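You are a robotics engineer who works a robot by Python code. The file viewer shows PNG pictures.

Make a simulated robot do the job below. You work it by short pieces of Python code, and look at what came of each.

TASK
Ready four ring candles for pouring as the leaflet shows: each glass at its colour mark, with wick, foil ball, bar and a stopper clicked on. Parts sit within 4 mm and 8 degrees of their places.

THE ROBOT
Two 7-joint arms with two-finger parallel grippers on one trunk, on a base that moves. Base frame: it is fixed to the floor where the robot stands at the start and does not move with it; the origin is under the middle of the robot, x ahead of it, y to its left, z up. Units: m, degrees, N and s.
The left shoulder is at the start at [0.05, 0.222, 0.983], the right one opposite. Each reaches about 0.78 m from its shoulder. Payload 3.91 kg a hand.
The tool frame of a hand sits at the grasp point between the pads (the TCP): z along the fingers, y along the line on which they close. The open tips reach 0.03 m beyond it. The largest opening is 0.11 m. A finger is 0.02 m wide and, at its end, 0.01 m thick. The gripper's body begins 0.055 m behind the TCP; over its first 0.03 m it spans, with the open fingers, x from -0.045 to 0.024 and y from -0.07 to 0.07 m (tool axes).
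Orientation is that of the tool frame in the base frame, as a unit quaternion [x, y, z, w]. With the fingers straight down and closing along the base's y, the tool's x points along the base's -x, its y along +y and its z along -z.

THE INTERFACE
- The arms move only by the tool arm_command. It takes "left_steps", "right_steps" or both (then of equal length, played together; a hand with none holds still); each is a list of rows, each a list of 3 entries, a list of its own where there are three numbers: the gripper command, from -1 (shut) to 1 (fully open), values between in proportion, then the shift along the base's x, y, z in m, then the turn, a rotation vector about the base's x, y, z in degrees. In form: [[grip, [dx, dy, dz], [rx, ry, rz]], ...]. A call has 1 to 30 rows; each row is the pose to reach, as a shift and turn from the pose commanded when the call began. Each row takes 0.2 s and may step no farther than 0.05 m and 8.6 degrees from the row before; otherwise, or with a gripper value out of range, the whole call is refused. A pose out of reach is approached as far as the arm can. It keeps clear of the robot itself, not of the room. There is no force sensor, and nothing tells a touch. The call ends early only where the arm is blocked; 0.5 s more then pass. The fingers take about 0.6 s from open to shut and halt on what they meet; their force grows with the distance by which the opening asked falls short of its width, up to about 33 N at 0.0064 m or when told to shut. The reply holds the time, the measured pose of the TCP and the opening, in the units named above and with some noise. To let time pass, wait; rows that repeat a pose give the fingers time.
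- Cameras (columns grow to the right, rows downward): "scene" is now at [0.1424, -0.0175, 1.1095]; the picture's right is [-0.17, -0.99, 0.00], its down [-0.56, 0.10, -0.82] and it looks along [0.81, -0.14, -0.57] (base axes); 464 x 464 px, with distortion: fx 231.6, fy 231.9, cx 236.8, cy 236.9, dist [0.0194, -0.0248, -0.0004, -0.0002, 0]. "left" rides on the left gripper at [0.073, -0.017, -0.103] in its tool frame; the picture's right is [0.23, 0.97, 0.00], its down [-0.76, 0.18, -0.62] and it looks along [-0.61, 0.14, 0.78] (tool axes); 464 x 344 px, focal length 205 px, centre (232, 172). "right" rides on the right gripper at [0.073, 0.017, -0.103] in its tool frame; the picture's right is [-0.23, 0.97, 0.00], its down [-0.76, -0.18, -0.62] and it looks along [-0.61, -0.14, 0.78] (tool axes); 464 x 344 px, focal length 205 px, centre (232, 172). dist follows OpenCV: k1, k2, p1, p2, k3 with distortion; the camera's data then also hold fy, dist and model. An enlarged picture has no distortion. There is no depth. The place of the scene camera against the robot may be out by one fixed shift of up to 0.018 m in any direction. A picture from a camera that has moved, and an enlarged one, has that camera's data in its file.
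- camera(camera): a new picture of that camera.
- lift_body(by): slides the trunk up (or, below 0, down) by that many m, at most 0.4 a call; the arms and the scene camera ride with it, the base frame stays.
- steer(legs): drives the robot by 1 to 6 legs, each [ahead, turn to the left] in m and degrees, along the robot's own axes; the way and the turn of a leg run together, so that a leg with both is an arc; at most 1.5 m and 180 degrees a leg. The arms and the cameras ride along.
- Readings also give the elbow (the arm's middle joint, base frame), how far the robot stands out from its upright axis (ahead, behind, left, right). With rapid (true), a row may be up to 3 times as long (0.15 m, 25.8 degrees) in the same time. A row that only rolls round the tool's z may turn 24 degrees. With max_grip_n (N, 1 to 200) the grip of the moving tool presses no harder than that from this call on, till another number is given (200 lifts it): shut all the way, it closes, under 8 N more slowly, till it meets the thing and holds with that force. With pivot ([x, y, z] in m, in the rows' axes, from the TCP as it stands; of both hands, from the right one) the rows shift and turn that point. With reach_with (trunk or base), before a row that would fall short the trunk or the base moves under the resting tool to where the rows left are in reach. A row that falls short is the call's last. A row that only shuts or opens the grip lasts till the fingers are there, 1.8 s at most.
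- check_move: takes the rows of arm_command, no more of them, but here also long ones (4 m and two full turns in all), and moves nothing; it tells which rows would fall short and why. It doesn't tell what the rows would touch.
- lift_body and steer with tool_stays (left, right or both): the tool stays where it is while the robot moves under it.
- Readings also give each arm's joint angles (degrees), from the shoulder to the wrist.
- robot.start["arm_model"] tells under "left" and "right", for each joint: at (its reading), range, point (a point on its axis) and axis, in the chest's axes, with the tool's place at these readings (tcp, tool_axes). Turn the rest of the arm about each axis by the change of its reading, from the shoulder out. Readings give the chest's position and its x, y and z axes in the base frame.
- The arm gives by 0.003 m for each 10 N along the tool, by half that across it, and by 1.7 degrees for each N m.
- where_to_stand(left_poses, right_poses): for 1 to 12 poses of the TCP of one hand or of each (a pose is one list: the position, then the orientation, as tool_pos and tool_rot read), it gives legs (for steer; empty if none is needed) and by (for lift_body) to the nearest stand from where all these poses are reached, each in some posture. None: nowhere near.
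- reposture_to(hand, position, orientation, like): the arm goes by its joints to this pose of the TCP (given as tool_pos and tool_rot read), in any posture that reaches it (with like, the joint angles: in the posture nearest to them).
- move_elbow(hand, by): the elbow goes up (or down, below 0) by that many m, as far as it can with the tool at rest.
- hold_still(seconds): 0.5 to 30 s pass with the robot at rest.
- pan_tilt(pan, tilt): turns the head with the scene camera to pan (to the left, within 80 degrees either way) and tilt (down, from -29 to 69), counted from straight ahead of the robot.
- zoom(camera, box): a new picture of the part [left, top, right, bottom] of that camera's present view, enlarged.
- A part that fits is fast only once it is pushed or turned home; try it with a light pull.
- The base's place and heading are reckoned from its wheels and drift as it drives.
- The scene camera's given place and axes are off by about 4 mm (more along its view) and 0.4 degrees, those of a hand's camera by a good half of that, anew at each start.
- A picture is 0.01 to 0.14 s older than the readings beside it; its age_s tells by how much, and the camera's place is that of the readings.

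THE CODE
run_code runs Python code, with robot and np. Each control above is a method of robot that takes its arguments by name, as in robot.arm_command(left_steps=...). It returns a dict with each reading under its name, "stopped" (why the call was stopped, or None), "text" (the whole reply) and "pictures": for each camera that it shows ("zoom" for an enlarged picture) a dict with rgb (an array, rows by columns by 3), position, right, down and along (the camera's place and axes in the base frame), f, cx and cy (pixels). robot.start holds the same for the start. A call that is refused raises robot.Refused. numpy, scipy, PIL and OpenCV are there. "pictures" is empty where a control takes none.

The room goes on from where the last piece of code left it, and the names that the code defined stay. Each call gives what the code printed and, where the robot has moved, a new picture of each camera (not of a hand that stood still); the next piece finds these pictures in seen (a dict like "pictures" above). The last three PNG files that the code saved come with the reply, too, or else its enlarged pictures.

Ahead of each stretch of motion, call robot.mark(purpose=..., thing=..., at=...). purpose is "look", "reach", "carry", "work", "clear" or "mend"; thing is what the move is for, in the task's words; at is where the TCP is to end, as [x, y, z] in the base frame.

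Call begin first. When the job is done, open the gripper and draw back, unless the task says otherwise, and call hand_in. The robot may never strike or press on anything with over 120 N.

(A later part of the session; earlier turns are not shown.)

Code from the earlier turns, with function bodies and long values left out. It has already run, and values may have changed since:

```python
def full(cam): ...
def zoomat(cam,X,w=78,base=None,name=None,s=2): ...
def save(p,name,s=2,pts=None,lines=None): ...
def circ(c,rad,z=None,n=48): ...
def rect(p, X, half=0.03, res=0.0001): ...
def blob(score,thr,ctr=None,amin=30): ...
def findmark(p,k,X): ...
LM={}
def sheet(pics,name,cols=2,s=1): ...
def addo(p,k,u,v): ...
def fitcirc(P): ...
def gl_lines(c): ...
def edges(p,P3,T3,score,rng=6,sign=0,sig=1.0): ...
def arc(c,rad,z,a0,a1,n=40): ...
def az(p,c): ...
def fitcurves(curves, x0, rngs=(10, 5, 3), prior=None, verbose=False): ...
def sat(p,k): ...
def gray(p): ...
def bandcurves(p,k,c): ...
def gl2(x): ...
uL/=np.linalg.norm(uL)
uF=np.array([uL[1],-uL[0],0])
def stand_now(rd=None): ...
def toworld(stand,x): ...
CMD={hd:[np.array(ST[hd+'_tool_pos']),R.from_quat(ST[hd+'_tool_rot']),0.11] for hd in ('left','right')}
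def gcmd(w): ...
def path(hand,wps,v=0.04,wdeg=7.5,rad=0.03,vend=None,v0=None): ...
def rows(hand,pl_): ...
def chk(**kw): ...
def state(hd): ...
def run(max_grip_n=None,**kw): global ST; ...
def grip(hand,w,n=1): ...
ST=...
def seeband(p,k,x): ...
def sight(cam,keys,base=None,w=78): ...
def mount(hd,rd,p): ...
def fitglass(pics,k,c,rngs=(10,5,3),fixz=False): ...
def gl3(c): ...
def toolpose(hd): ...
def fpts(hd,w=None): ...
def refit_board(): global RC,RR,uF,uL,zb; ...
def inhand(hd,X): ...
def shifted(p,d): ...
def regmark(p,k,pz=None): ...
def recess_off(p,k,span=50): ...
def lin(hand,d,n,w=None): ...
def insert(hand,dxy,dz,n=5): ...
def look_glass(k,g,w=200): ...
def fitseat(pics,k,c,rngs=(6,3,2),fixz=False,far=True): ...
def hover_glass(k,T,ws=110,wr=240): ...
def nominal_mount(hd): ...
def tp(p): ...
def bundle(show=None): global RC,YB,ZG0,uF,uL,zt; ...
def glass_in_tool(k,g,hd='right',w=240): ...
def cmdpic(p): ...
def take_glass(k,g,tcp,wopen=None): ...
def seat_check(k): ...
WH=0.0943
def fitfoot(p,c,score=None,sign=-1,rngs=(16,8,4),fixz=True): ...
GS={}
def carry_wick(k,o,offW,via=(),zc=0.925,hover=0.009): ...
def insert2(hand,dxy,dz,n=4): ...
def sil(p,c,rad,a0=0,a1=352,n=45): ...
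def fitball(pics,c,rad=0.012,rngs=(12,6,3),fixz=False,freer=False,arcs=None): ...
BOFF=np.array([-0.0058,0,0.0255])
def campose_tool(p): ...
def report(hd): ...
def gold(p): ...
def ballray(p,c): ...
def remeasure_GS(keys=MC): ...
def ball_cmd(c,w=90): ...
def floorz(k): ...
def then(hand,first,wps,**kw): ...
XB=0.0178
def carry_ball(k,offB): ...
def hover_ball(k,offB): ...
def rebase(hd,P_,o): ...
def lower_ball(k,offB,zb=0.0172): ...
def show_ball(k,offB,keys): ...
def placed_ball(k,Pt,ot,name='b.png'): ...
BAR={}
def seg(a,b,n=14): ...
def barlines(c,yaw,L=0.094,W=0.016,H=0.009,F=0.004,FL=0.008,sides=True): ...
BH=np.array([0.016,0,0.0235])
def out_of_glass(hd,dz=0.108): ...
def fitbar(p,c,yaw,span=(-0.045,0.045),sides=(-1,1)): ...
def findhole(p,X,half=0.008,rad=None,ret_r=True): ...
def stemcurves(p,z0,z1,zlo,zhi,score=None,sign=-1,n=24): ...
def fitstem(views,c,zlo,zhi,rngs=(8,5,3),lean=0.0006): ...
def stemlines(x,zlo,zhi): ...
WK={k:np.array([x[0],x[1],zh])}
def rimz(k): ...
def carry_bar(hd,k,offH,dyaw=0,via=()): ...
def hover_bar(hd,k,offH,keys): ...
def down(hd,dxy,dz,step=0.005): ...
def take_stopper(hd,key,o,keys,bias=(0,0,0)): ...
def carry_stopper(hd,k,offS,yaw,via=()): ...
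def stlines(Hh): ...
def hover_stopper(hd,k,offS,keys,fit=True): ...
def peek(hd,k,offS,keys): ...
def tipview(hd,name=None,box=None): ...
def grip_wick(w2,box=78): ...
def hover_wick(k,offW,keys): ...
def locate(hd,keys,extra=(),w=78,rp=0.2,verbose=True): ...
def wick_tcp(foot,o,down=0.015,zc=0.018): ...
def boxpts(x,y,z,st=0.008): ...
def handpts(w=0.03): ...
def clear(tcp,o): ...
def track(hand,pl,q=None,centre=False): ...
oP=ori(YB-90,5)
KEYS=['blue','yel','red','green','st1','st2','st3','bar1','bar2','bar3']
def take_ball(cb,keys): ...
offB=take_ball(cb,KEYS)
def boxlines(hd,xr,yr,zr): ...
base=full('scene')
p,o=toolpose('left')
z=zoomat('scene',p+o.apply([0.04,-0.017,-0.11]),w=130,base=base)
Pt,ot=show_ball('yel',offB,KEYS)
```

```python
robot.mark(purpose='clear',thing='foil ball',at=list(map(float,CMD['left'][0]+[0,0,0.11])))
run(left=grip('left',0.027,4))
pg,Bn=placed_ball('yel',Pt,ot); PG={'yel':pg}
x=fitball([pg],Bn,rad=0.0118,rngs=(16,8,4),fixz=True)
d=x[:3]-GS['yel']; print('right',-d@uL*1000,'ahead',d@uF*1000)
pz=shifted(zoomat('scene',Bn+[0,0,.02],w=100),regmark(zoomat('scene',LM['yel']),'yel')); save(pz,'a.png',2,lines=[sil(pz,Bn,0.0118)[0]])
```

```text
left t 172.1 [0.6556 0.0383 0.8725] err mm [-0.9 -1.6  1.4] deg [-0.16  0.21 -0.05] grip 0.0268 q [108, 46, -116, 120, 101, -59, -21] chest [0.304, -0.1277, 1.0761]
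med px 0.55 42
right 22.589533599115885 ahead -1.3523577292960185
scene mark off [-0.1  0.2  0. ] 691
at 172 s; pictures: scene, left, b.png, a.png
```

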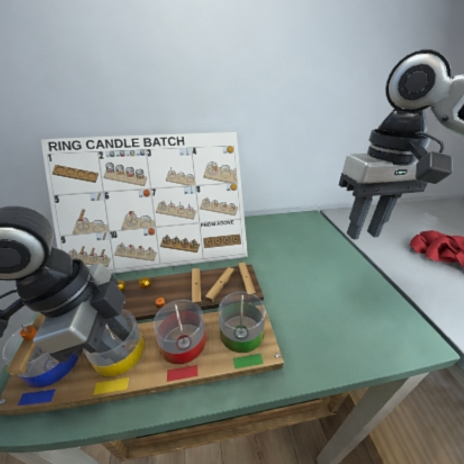

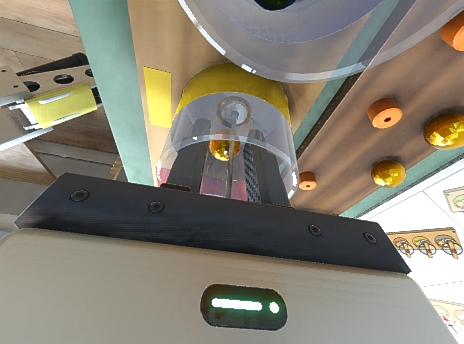

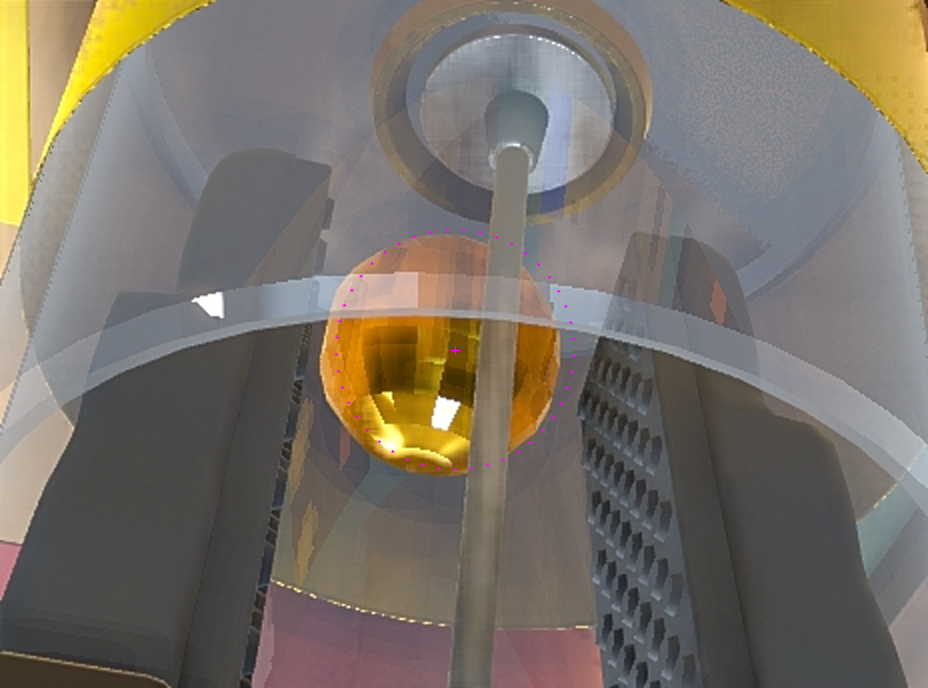

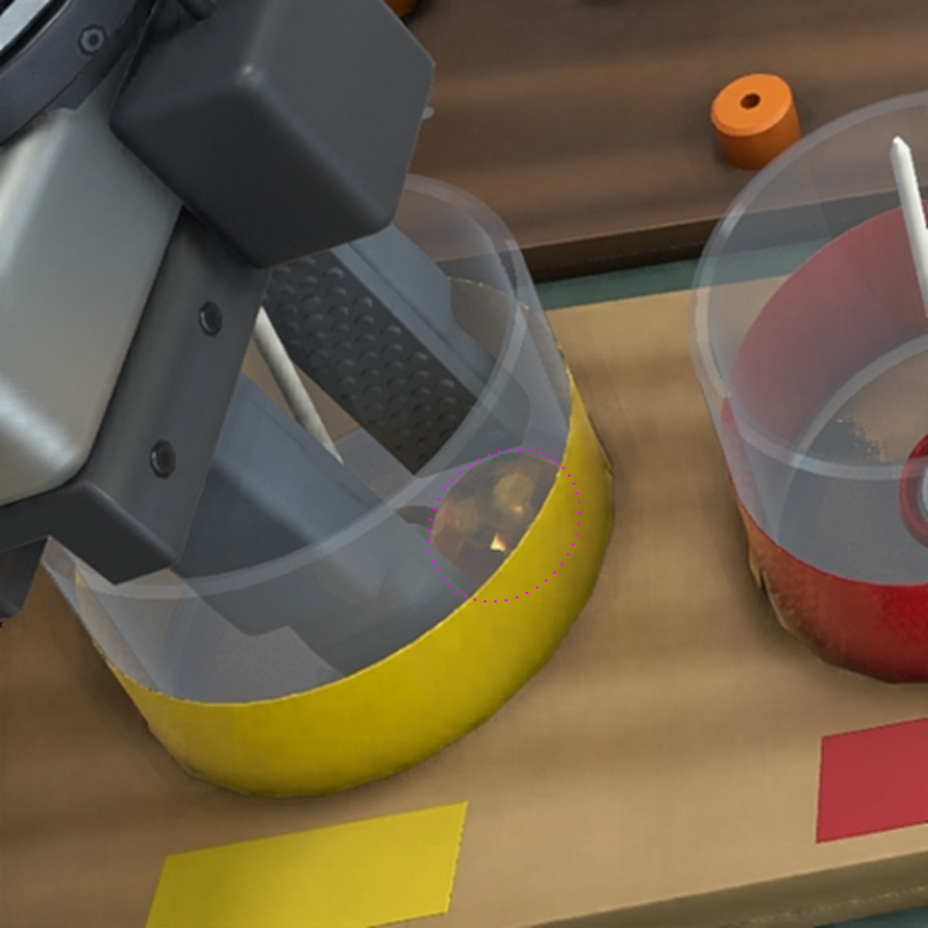

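```python
def to_ball(key):
    preB=LM[key]-oP.apply(BOFF)+[0,0,0.032]; c=CMD['left'][0]
    pl=out_of_glass('left',0.1)
    pl=then('left',pl,[((c[0],c[1],0.979),None),((preB[0],preB[1],0.965),oP,0.038),(preB,oP,0.038)],v=0.028,v0=0.02,vend=0.004,rad=0.016)
    for p_,o_,w_ in pl: print(p_.round(3),end=' ')
    chk(left=pl)
    robot.mark(purpose='reach',thing='foil ball',at=list(map(float,preB-[0,0,0.032])))
    run(left=pl)
    Pt,ot=locate('left',KEYS); rebase('left',Pt,ot)
    return ball_cmd(LM[key])
def look_cup(k,name='b.png',w=100):
    Bn=np.r_[GS[k][:2],floorz(k)+0.012]-uL*0.0215
    pz=shifted(zoomat('scene',np.r_[GS[k][:2],0.875],w=w),regmark(zoomat('scene',LM[k]),k)); save(pz,name,2,lines=[sil(pz,Bn,0.0118)[0]],pts=[np.r_[GS[k][:2],floorz(k)+WH]]); return pz
rebase('left',Pt,ot)
cb=to_ball('ball2')
pz=look_cup('yel')
```

```text
[0.656 0.04  0.88 ] [0.656 0.04  0.895] [0.656 0.04  0.914] [0.656 0.04  0.933] [0.656 0.04  0.952] [0.657 0.041 0.973] [0.675 0.049 0.977] [0.699 0.06  0.975] [0.722 0.07  0.972] [0.745 0.081 0.97 ] [0.769 0.092 0.967] [0.788 0.101 0.961] [0.791 0.102 0.939] [0.791 0.102 0.918] [0.791 0.102 0.904] [0.791 0.102 0.897] every row is in reach
left t 175.7 [0.7916 0.1017 0.897 ] err mm [ 0.3 -0.7 -0.4] deg [ 0.14 -0.14 -0.16] grip 0.0376 q [106, 34, -113, 84, 109, -75, -45] chest [0.3042, -0.1282, 1.074]
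true - cmd [ 0.5 -0.4 -0.7] [ 0.05 -0.17 -0.08] ['st1', 'st2'] res [ 0.   0.1  0.  -0.1]
med px 0.55 46
ball [ 0.1 -0.1  0. ] r 11.84 in tool [-2.7 -0.5 56.7]
scene mark off [0.1 0.1 0. ] 697
at 176 s; pictures: scene, left, a.png, b.png
```

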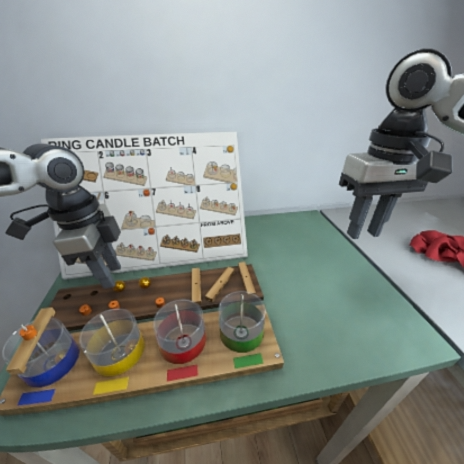

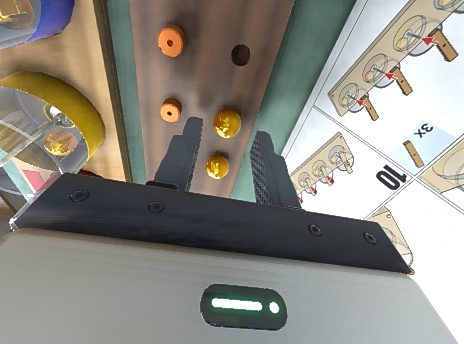

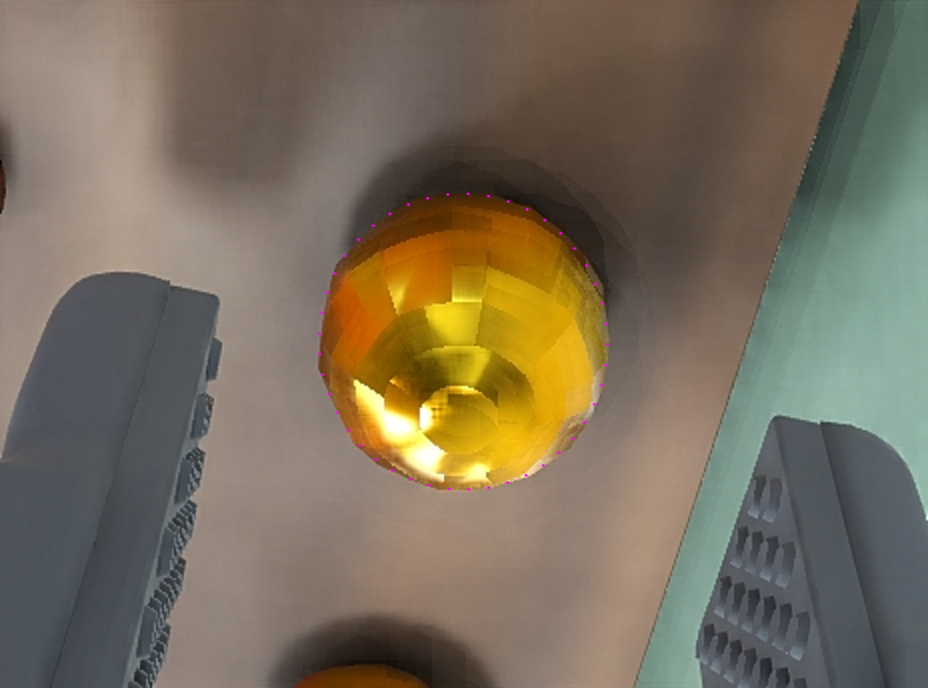

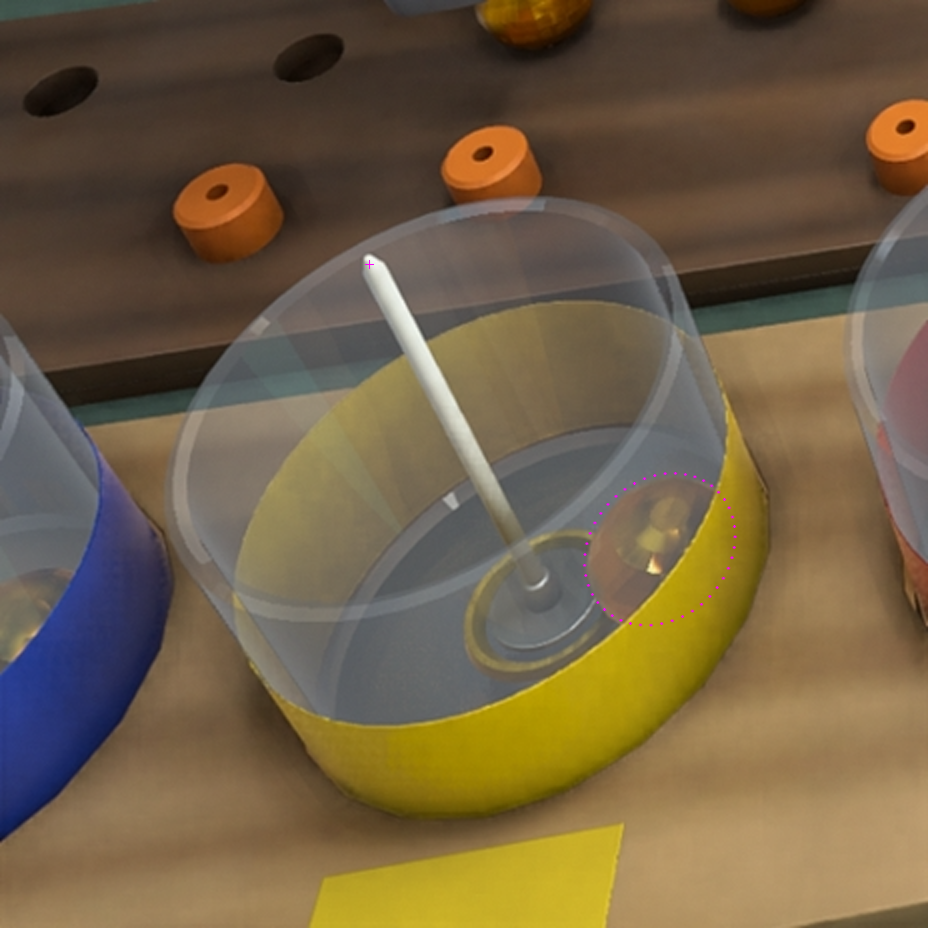

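```python
Bn=np.r_[GS['yel'][:2],floorz('yel')+0.012]-uL*0.0215
pgy=cmdpic(zoomat('left',Bn,w=90)); save(pgy,'c.png',2,lines=[sil(pgy,Bn,0.0118)[0]])
offB=take_ball(cb,KEYS); print(offB)
assert np.linalg.norm(offB-BOFF)<0.0015 and 0.02<ST['left_grip_width']<0.025
carry_ball('red',offB)
Pt,ot=show_ball('red',offB,KEYS); rebase('left',Pt,ot)
save(pgy,'c.png',2,lines=[sil(pgy,Bn,0.0118)[0]])
```

```text
left t 177.0 [0.7912 0.1015 0.8649] err mm [-0.3 -0.8 -0.5] deg [ 0.06 -0.2   0.33] grip 0.0347 q [103, 34, -114, 83, 106, -72, -44] chest [0.3042, -0.1282, 1.074]
left t 178.2 [0.7912 0.1019 0.865 ] err mm [-0.3 -0.4 -0.4] deg [0.19 0.14 0.4 ] grip 0.0226 q [103, 33, -114, 83, 107, -72, -44] chest [0.3042, -0.1282, 1.074]
true - cmd [-0.1  0.5 -0. ] [0.1  0.13 0.3 ] ['st1', 'st2'] res [-0.1 -0.   0.1  0. ]
med px 0.68 40
ball [ 0.2 -0.2  0. ] r 11.96 in tool [-6.6  0.3 25.5]
[-0.0066  0.0003  0.0255]
every row is in reach
left t 182.2 [ 0.6698 -0.0593  0.9313] err mm [-0.9 -1.7  0.3] deg [-0.06 -0.02 -0.01] grip 0.0226 q [114, 28, -108, 113, 110, -62, -11] chest [0.303, -0.1281, 1.0742]
true - cmd [ 0.1 -0.8 -0.2] [-0.13 -0.17 -0.05] ['red', 'green', 'st3', 'bar1', 'bar2', 'bar3'] res [ 0.  -0.1  0.1  0.  -0.1 -0.  -0.1  0.  -0.   0.   0.   0. ]
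ball: right 18.6 ahead 0.0 above floor 77.1
wick tip in tool [6.9 0.3 4. ]
scene mark off [-0.   0.1  0. ] 701
at 182 s; pictures: scene, left, a.png, b.png, c.png
```

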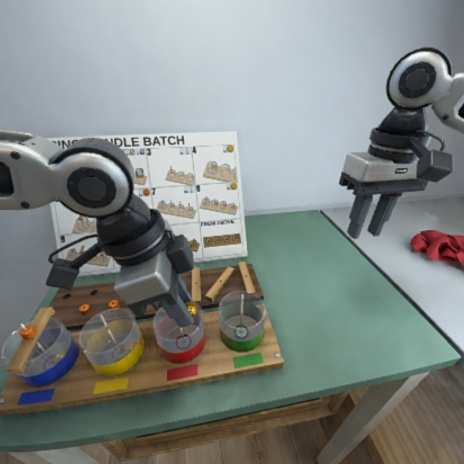

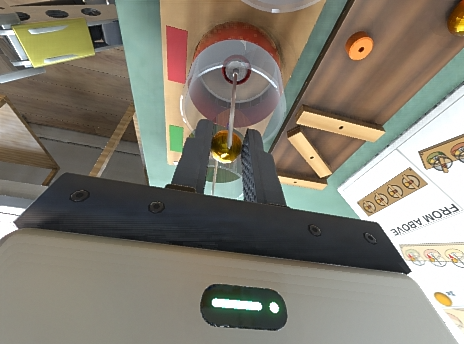

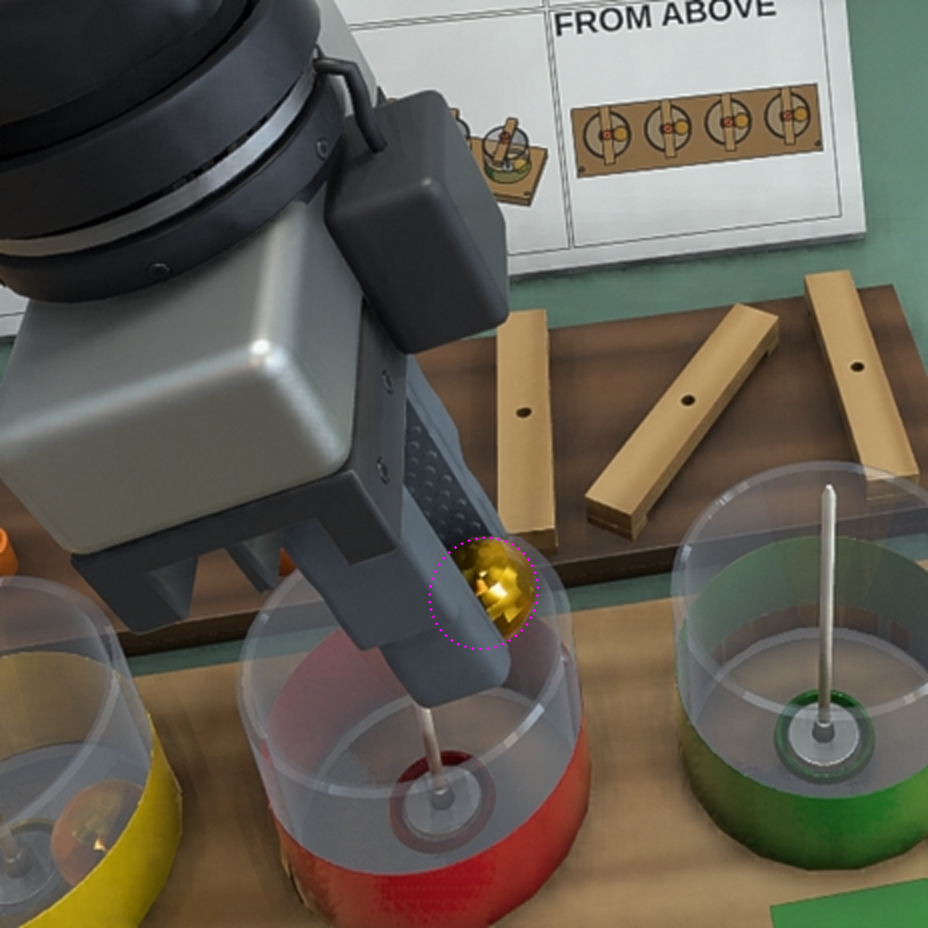

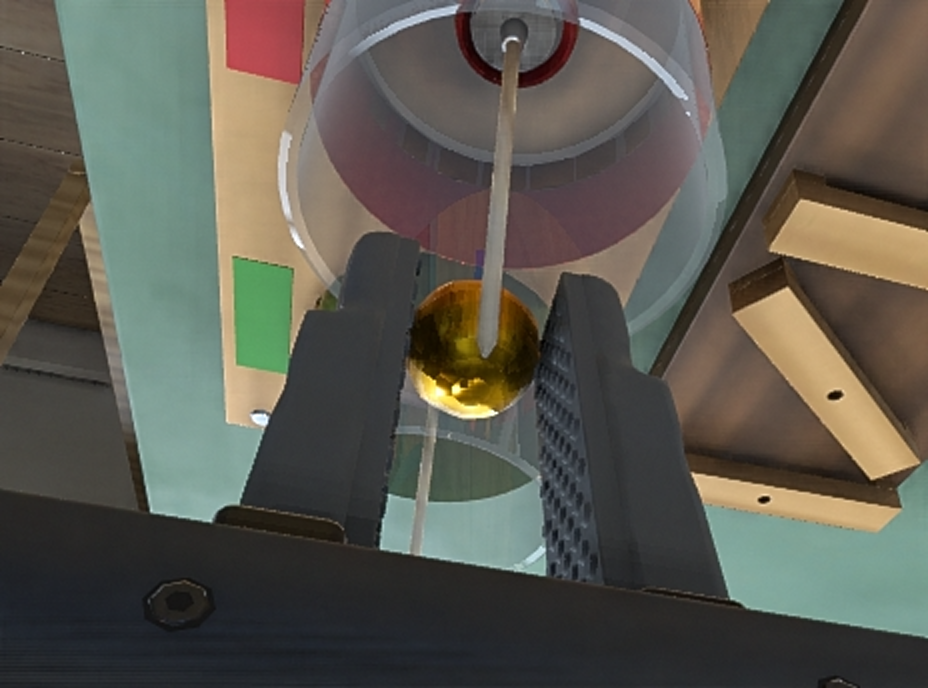

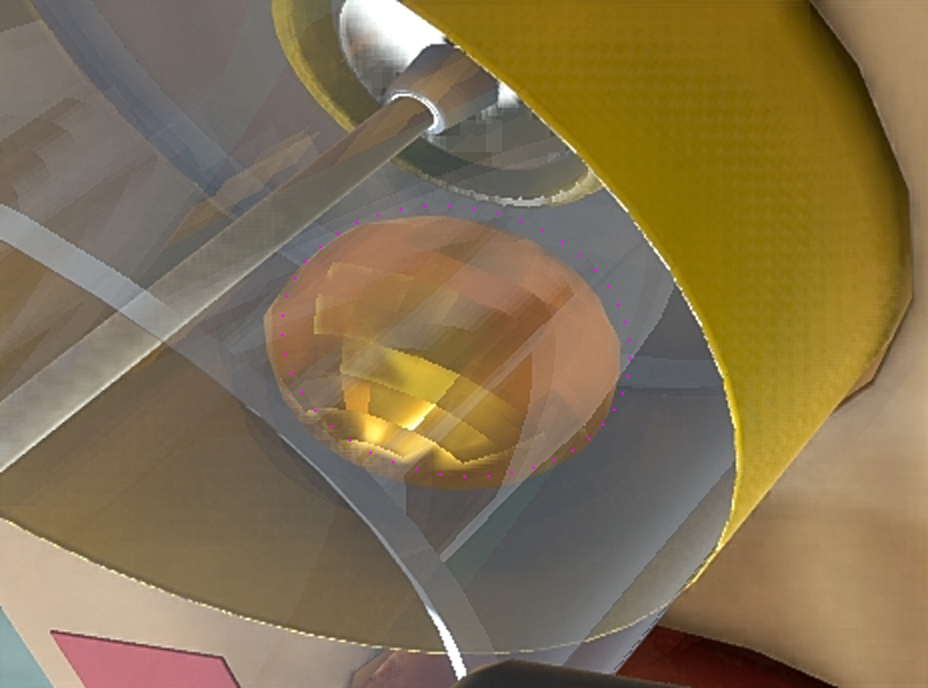

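```python
def set_ball(k,offB):
    lower_ball(k,offB)
    Pt,ot=locate('left',KEYS); Bt=Pt+ot.apply(offB); d=Bt-GS[k]; r_,a_,h_=-d@uL,d@uF,Bt[2]-floorz(k); print('ball right/ahead/above',round(r_*1e3,1),round(a_*1e3,1),round(h_*1e3,1))
    if abs(r_-XB)>0.002 or abs(a_)>0.0013 or not 0.015<h_<0.0195:
        print('NOT released'); return Pt,ot,None
    robot.mark(purpose='clear',thing='foil ball',at=list(map(float,CMD['left'][0]+[0,0,0.11])))
    run(left=grip('left',0.027,4))
    pg,Bn=placed_ball(k,Pt,ot); PG[k]=pg
    x=fitball([pg],Bn,rad=0.0118,rngs=(16,8,4),fixz=True)
    d=x[:3]-GS[k]; print('lies: right',round(-d@uL*1000,1),'ahead',round(d@uF*1000,1))
    return Pt,ot,d
Pt,ot,d=set_ball('red',offB)
```

```text
left t 183.9 [ 0.6706 -0.0594  0.8724] err mm [-0.1 -1.8  1.5] deg [-0.15  0.05 -0.02] grip 0.0226 q [108, 27, -114, 113, 102, -55, -9] chest [0.303, -0.1281, 1.0747]
true - cmd [-0.7  0.6  0.6] [-0.15 -0.13 -0.04] ['red', 'st3', 'bar1', 'bar2'] res [ 0.  -0.1 -0.  -0.  -0.   0.   0.   0.1]
ball right/ahead/above 17.2 -0.6 17.9
left t 185.1 [ 0.6706 -0.0594  0.8724] err mm [-0.1 -1.8  1.5] deg [-0.15  0.05 -0.02] grip 0.0269 q [108, 27, -114, 113, 102, -55, -9] chest [0.303, -0.1281, 1.0747]
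med px 0.47 36
lies: right 21.8 ahead -2.1
at 185 s; pictures: scene, left, b.png
```

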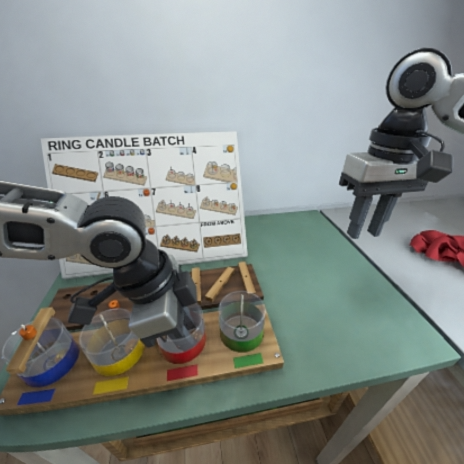

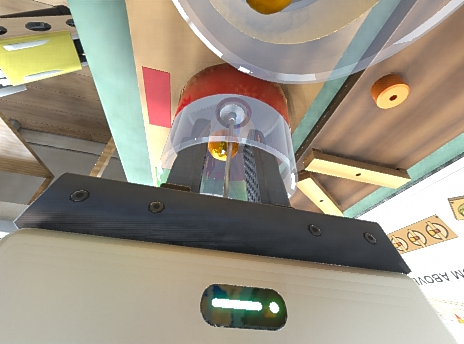

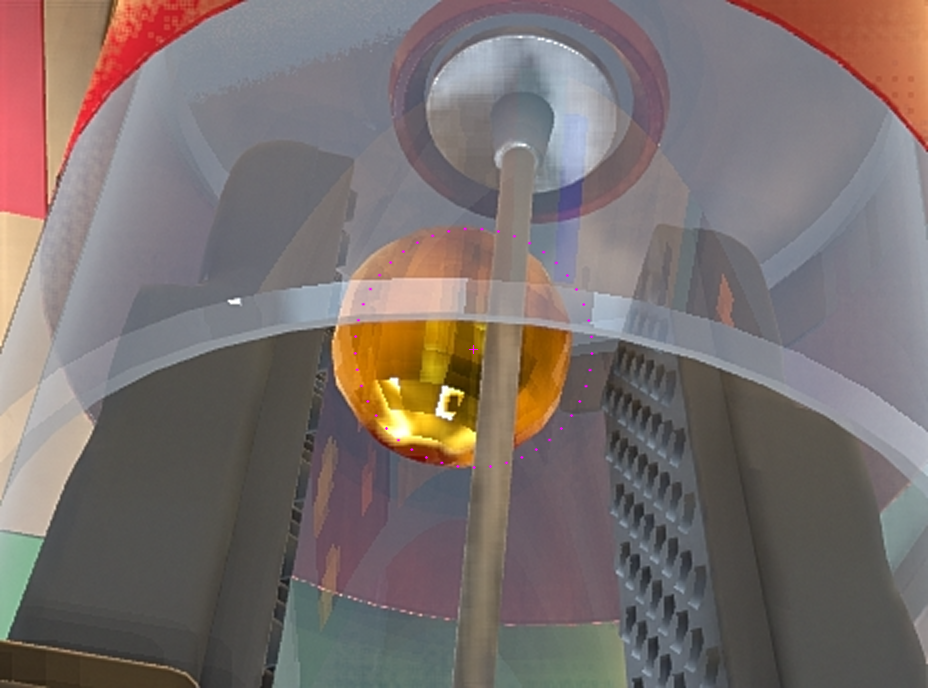

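```python
rebase('left',Pt,ot)
cb=to_ball('ball3')
pz=look_cup('red')
Bn=np.r_[GS['red'][:2],floorz('red')+0.012]-uL*0.0215
z=zoomat('left',Bn,w=90)
if z is not None:
    pgy=cmdpic(z); save(pgy,'c.png',2,lines=[sil(pgy,Bn,0.0118)[0]])
```

```text
[ 0.67  -0.057  0.88 ] [ 0.67  -0.057  0.895] [ 0.67  -0.057  0.914] [ 0.67  -0.057  0.933] [ 0.67  -0.057  0.952] [ 0.672 -0.056  0.974] [ 0.689 -0.041  0.977] [ 0.71  -0.023  0.975] [ 0.731 -0.005  0.972] [0.752 0.013 0.97 ] [0.773 0.031 0.968] [0.793 0.048 0.964] [0.799 0.053 0.944] [0.799 0.053 0.92 ] [0.799 0.053 0.905] [0.799 0.053 0.897] every row is in reach
left t 188.8 [0.7991 0.0532 0.8983] err mm [0.2 0.5 0.9] deg [ 0.2   0.11 -0.17] grip 0.0379 q [106, 26, -113, 81, 111, -74, -40] chest [0.3029, -0.1281, 1.0742]
true - cmd [-0.4  0.6 -0.1] [ 0.09  0.   -0.18] ['st2', 'st3'] res [ 0.   0.  -0.  -0.1]
med px 0.6 46
ball [0.1 0.1 0. ] r 11.78 in tool [-3.7  0.4 57.3]
scene mark off [0.  0.1 0. ] 702
at 189 s; pictures: scene, left, a.png, b.png, c.png
```

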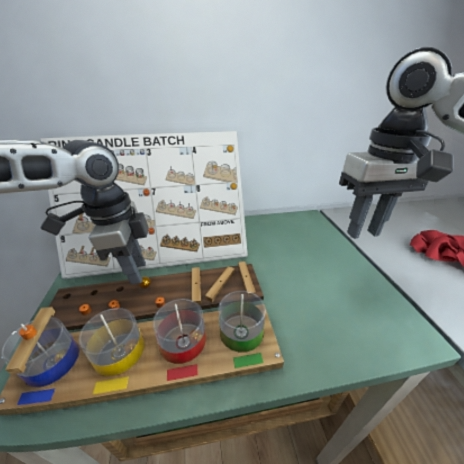

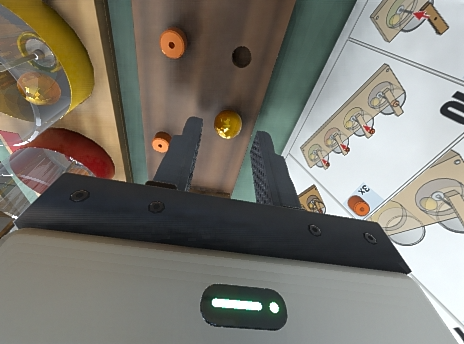

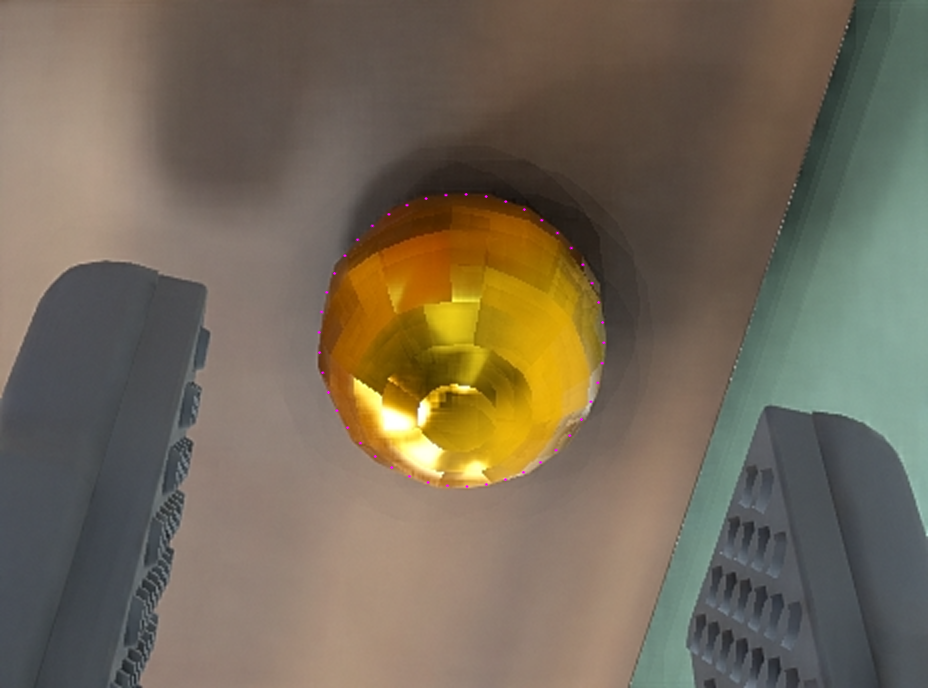

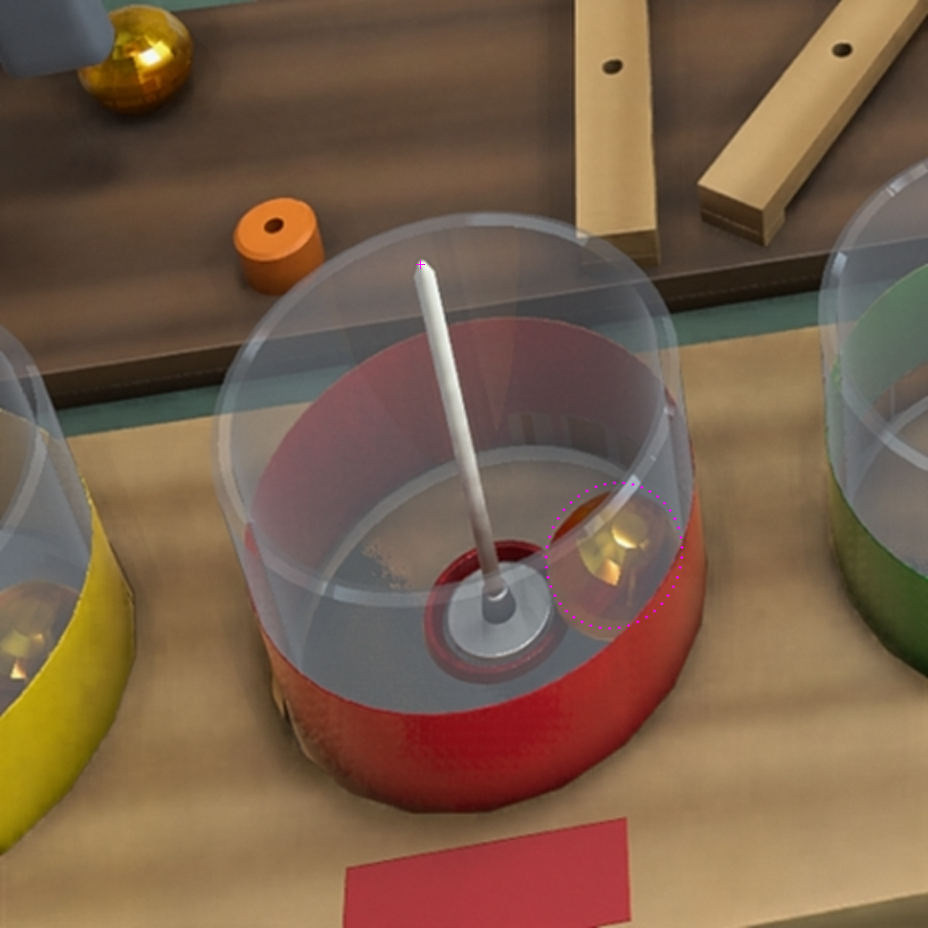

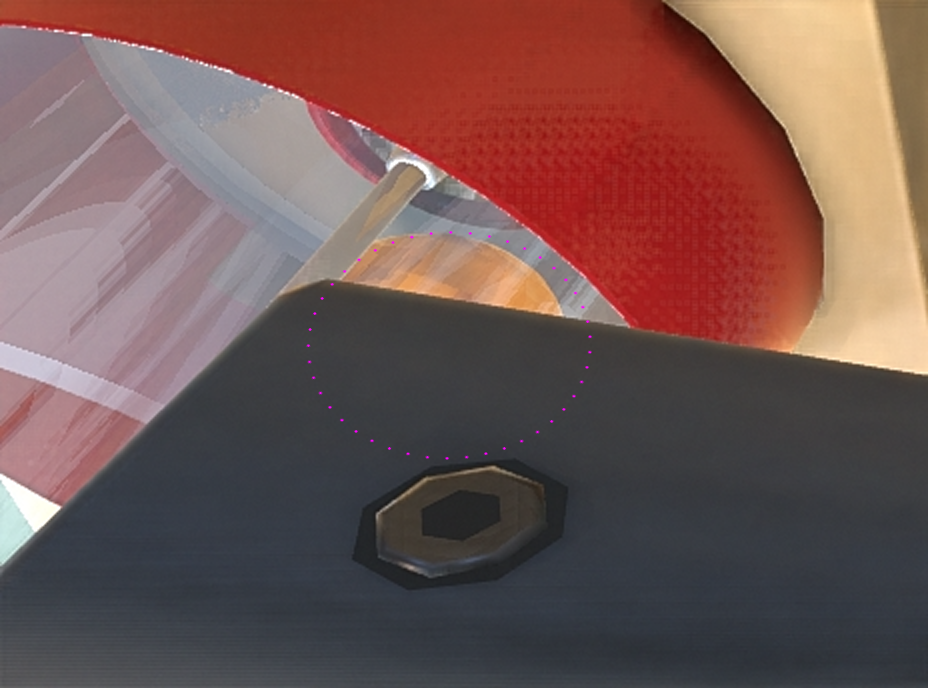

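```python
offB=take_ball(cb,KEYS); print(offB)
assert np.linalg.norm(offB-BOFF)<0.0015 and 0.02<ST['left_grip_width']<0.025
carry_ball('green',offB)
Pt,ot=show_ball('green',offB,KEYS); rebase('left',Pt,ot)
```

```text
left t 190.3 [0.7992 0.0516 0.8662] err mm [ 0.2 -1.3  0.8] deg [0.11 0.21 0.4 ] grip 0.0372 q [103, 26, -114, 80, 108, -71, -40] chest [0.303, -0.1281, 1.0742]
left t 191.7 [0.7992 0.0515 0.8663] err mm [ 0.2 -1.4  0.9] deg [0.11 0.21 0.4 ] grip 0.0226 q [103, 26, -114, 80, 108, -71, -40] chest [0.303, -0.1281, 1.0742]
true - cmd [ 0.7 -0.4  0.1] [0.09 0.07 0.27] ['st2', 'st3'] res [-0.  0.  0. -0.]
med px 0.9 44
ball [ 1.  -0.5  0. ] r 12.03 in tool [-6.   0.2 25.6]
[-0.006   0.0002  0.0256]
every row is in reach
left t 195.9 [ 0.6853 -0.1558  0.931 ] err mm [ 0.5 -1.6 -0.2] deg [-0.15  0.03 -0.18] grip 0.0226 q [113, 9, -107, 99, 112, -59, -6] chest [0.3023, -0.1287, 1.0769]
true - cmd [ 0.1 -0.4 -0.7] [-0.18 -0.05 -0.16] ['green', 'bar1', 'bar2', 'bar3'] res [ 0.  -0.1 -0.1 -0.  -0.  -0.   0.   0.1]
ball: right 18.3 ahead 0.0 above floor 76.6
wick tip in tool [7.  0.2 3.8]
scene mark off [ 0.  0. -0.] 677
at 196 s; pictures: scene, left, a.png, b.png
```

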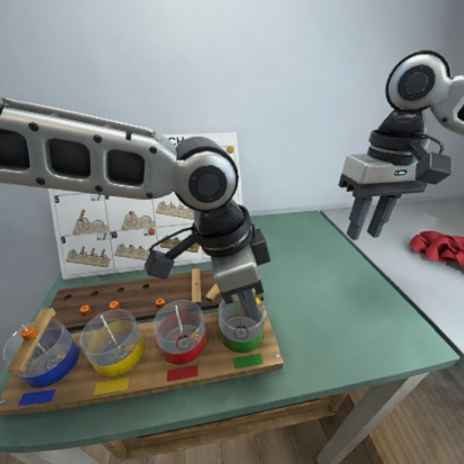

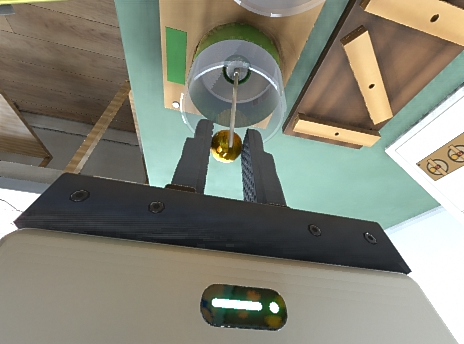

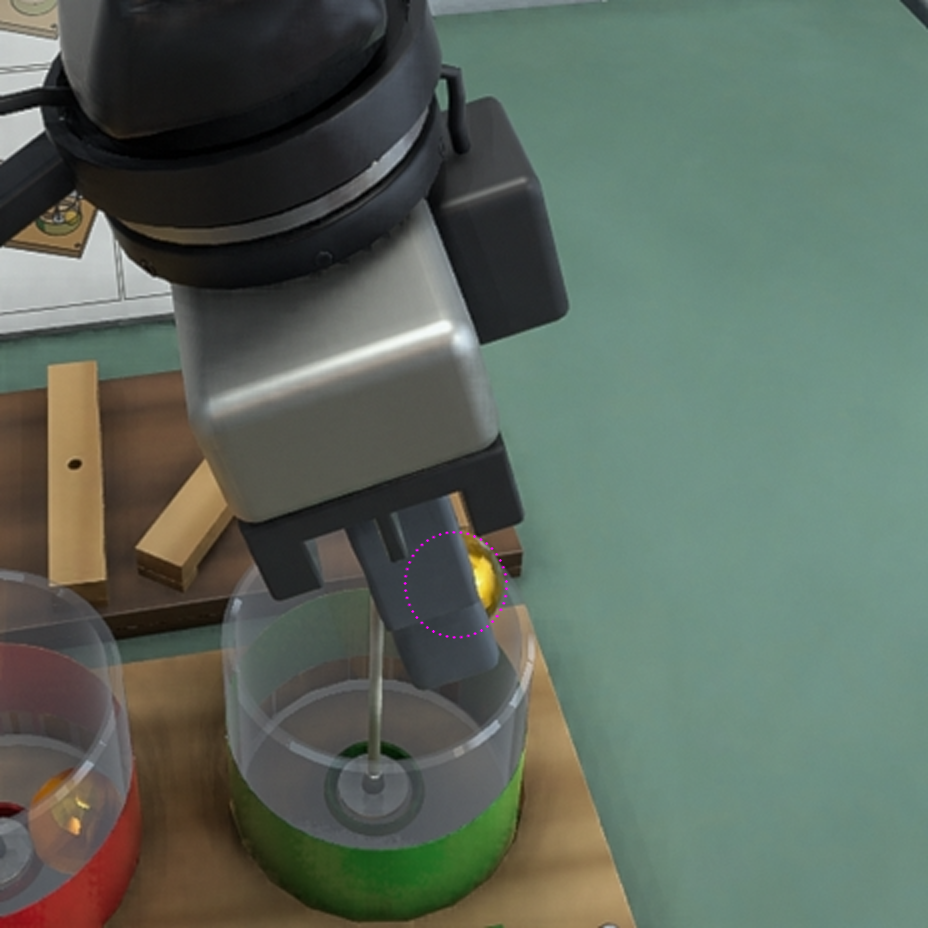

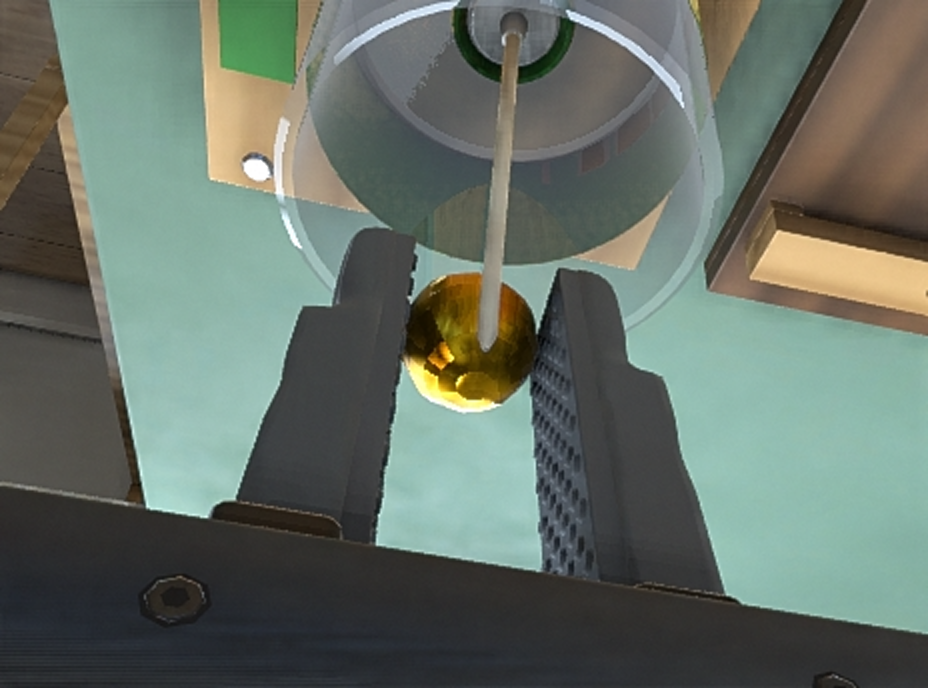

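```python
Pt,ot,d=set_ball('green',offB-[0,0.001,0])
print(BAR,BH,WK)
```

```text
left t 197.6 [ 0.6875 -0.1541  0.8712] err mm [ 1.7 -0.1  0.1] deg [-0.17  0.18 -0.28] grip 0.0226 q [108, 8, -112, 100, 107, -53, -5] chest [0.3037, -0.1281, 1.0741]
true - cmd [ 0.5  1.4 -0.1] [-0.18 -0.02 -0.23] ['green', 'bar2', 'bar3'] res [ 0.  -0.1 -0.  -0.   0.   0.1]
ball right/ahead/above 16.6 0.7 17.1
left t 198.8 [ 0.6875 -0.1543  0.8714] err mm [ 1.7 -0.3  0.3] deg [ 0.33  0.06 -0.18] grip 0.0268 q [108, 7, -112, 99, 107, -53, -5] chest [0.3037, -0.1281, 1.0741]
med px 0.55 39
lies: right 21.7 ahead 2.8
{0: np.float64(8.577888805348508), 1: 6.841851150753048, 2: -28.74714967425677, 3: 7.902606654722974} [0.016  0.     0.0235] {'blue': array([0.6435, 0.1421, 0.925 ])}
at 199 s; pictures: scene, left, b.png
```

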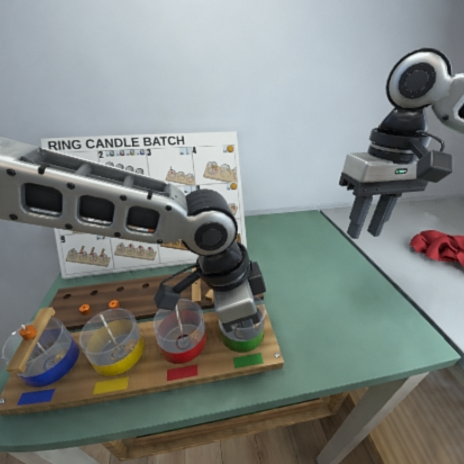

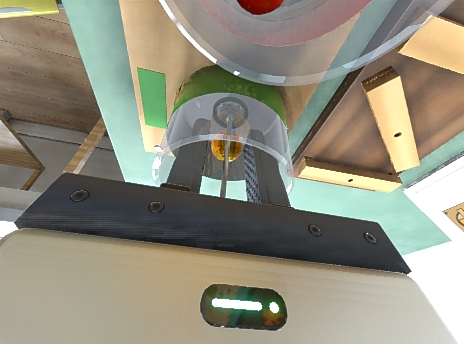

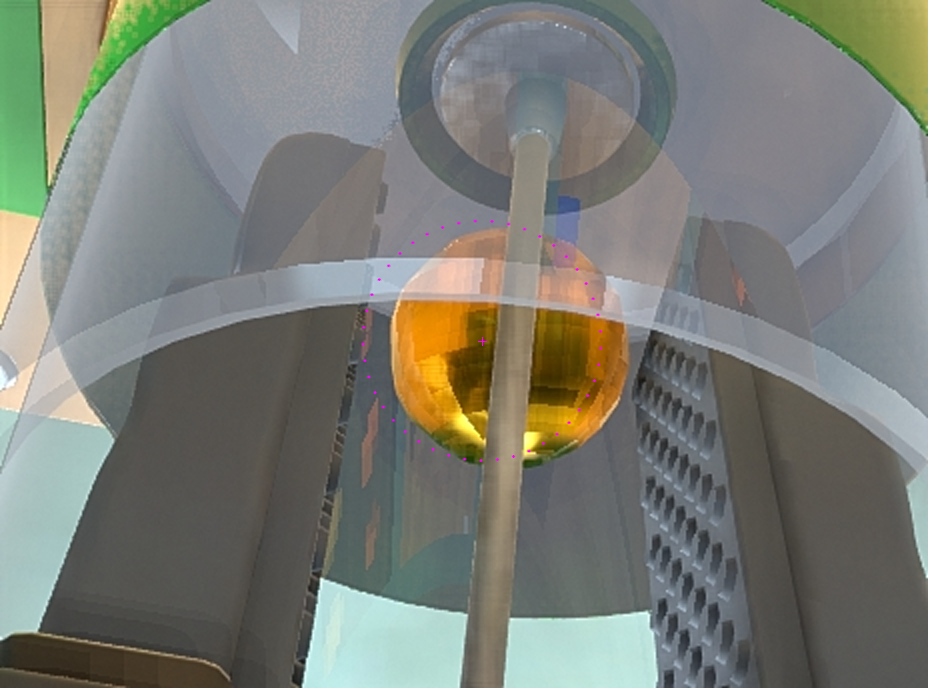

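```python
for i in range(2):
    Pt,ot=locate('left',KEYS)
    pg,Bn=placed_ball('green',Pt,ot)
    x=fitball([pg],Bn+uF*0.002,rad=0.0118,rngs=(16,8,4),fixz=True)
    d=x[:3]-GS['green']; print('lies: right',round(-d@uL*1000,1),'ahead',round(d@uF*1000,1),'in tool',(ot.inv().apply(x[:3]-Pt)*1000).round(1))
PG['green']=pg
save(pg,'b.png',2,lines=[sil(pg,x,0.0118)[0],circ(GS['green'],0.0135,floorz('green')+0.003,36),circ(GS['green'],0.009,floorz('green')+0.002,36)],pts=[np.r_[GS['green'][:2],floorz('green')+z] for z in (0.01,0.03,0.05,0.06)])
save(PG['red'],'a.png',2,lines=[circ(GS['red'],0.0135,floorz('red')+0.003,36),circ(GS['red'],0.009,floorz('red')+0.002,36)],pts=[np.r_[GS['red'][:2],floorz('red')+z] for z in (0.01,0.03,0.05,0.06)])
print({k_:(round(GS[k_]@uF*1000,1),round(GS[k_]@uL*1000,1)) for k_ in GS}); print({k_:(round(LM[k_]@uF*1000,1),round(LM[k_]@uL*1000,1)) for k_ in GS})
```

```text
true - cmd [ 0.5  1.1 -0. ] [ 0.21 -0.08 -0.21] ['green', 'bar2', 'bar3'] res [-0.  -0.1 -0.   0.   0.   0. ]
med px 0.52 38
lies: right 21.8 ahead 2.8 in tool [-9.6  1.4 31.9]
true - cmd [ 0.5  1.1 -0. ] [ 0.2  -0.08 -0.21] ['green', 'bar2', 'bar3'] res [-0.  -0.1  0.   0.  -0.   0. ]
med px 0.5 38
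lies: right 21.8 ahead 2.8 in tool [-9.6  1.3 31.9]
{'blue': (np.float64(656.6), np.float64(52.7)), 'yel': (np.float64(656.0), np.float64(-46.1)), 'red': (np.float64(656.5), np.float64(-145.0)), 'green': (np.float64(657.1), np.float64(-242.1))}
{'blue': (np.float64(605.3), np.float64(51.9)), 'yel': (np.float64(605.3), np.float64(-46.2)), 'red': (np.float64(605.3), np.float64(-144.3)), 'green': (np.float64(605.3), np.float64(-242.4))}
at 199 s; pictures: b.png, a.png
```

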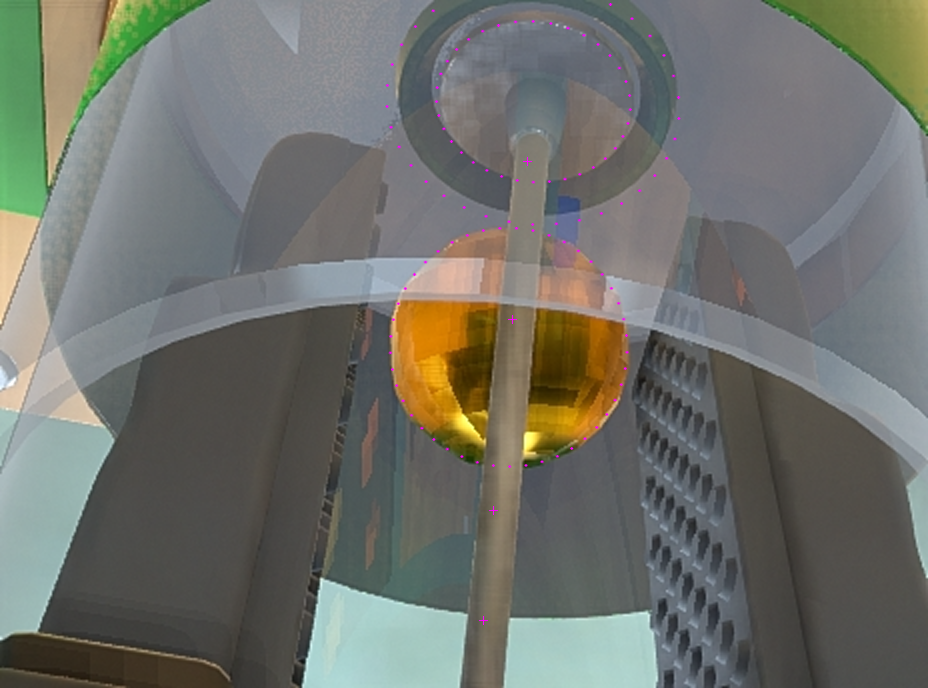

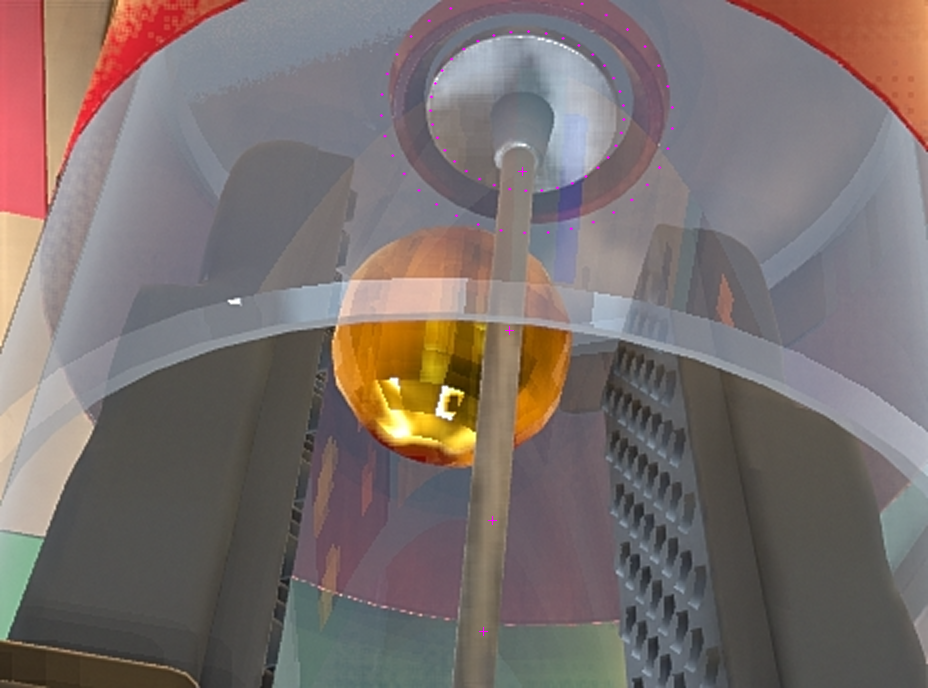

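```python
rebase('left',Pt,ot)
robot.mark(purpose='work',thing='foil ball',at=list(map(float,CMD['left'][0]-uF*0.0027)))
run(left=lin('left',-uF*0.0027,5))
Pt,ot=locate('left',KEYS)
pg,Bn=placed_ball('green',Pt,ot)
x=fitball([pg],Bn,rad=0.0118,rngs=(24,12,6,4),fixz=True)
d=x[:3]-GS['green']; print('lies: right',round(-d@uL*1000,1),'ahead',round(d@uF*1000,1),'in tool',(ot.inv().apply(x[:3]-Pt)*1000).round(1))
PG['green']=pg
```

```text
left t 200.1 [ 0.6834 -0.1557  0.8727] err mm [-0.2 -2.4  1.6] deg [ 0.14 -0.02  0.05] grip 0.0268 q [108, 7, -112, 100, 106, -53, -4] chest [0.3036, -0.1281, 1.0741]
true - cmd [-0.6 -0.7 -0.1] [ 0.04  0.   -0.05] ['green', 'bar2', 'bar3'] res [ 0.  -0.1 -0.  -0.   0.   0. ]
med px 0.45 44
lies: right 21.9 ahead -0.6 in tool [-9.2  1.3 31.7]
at 200 s; pictures: scene, left, b.png
```

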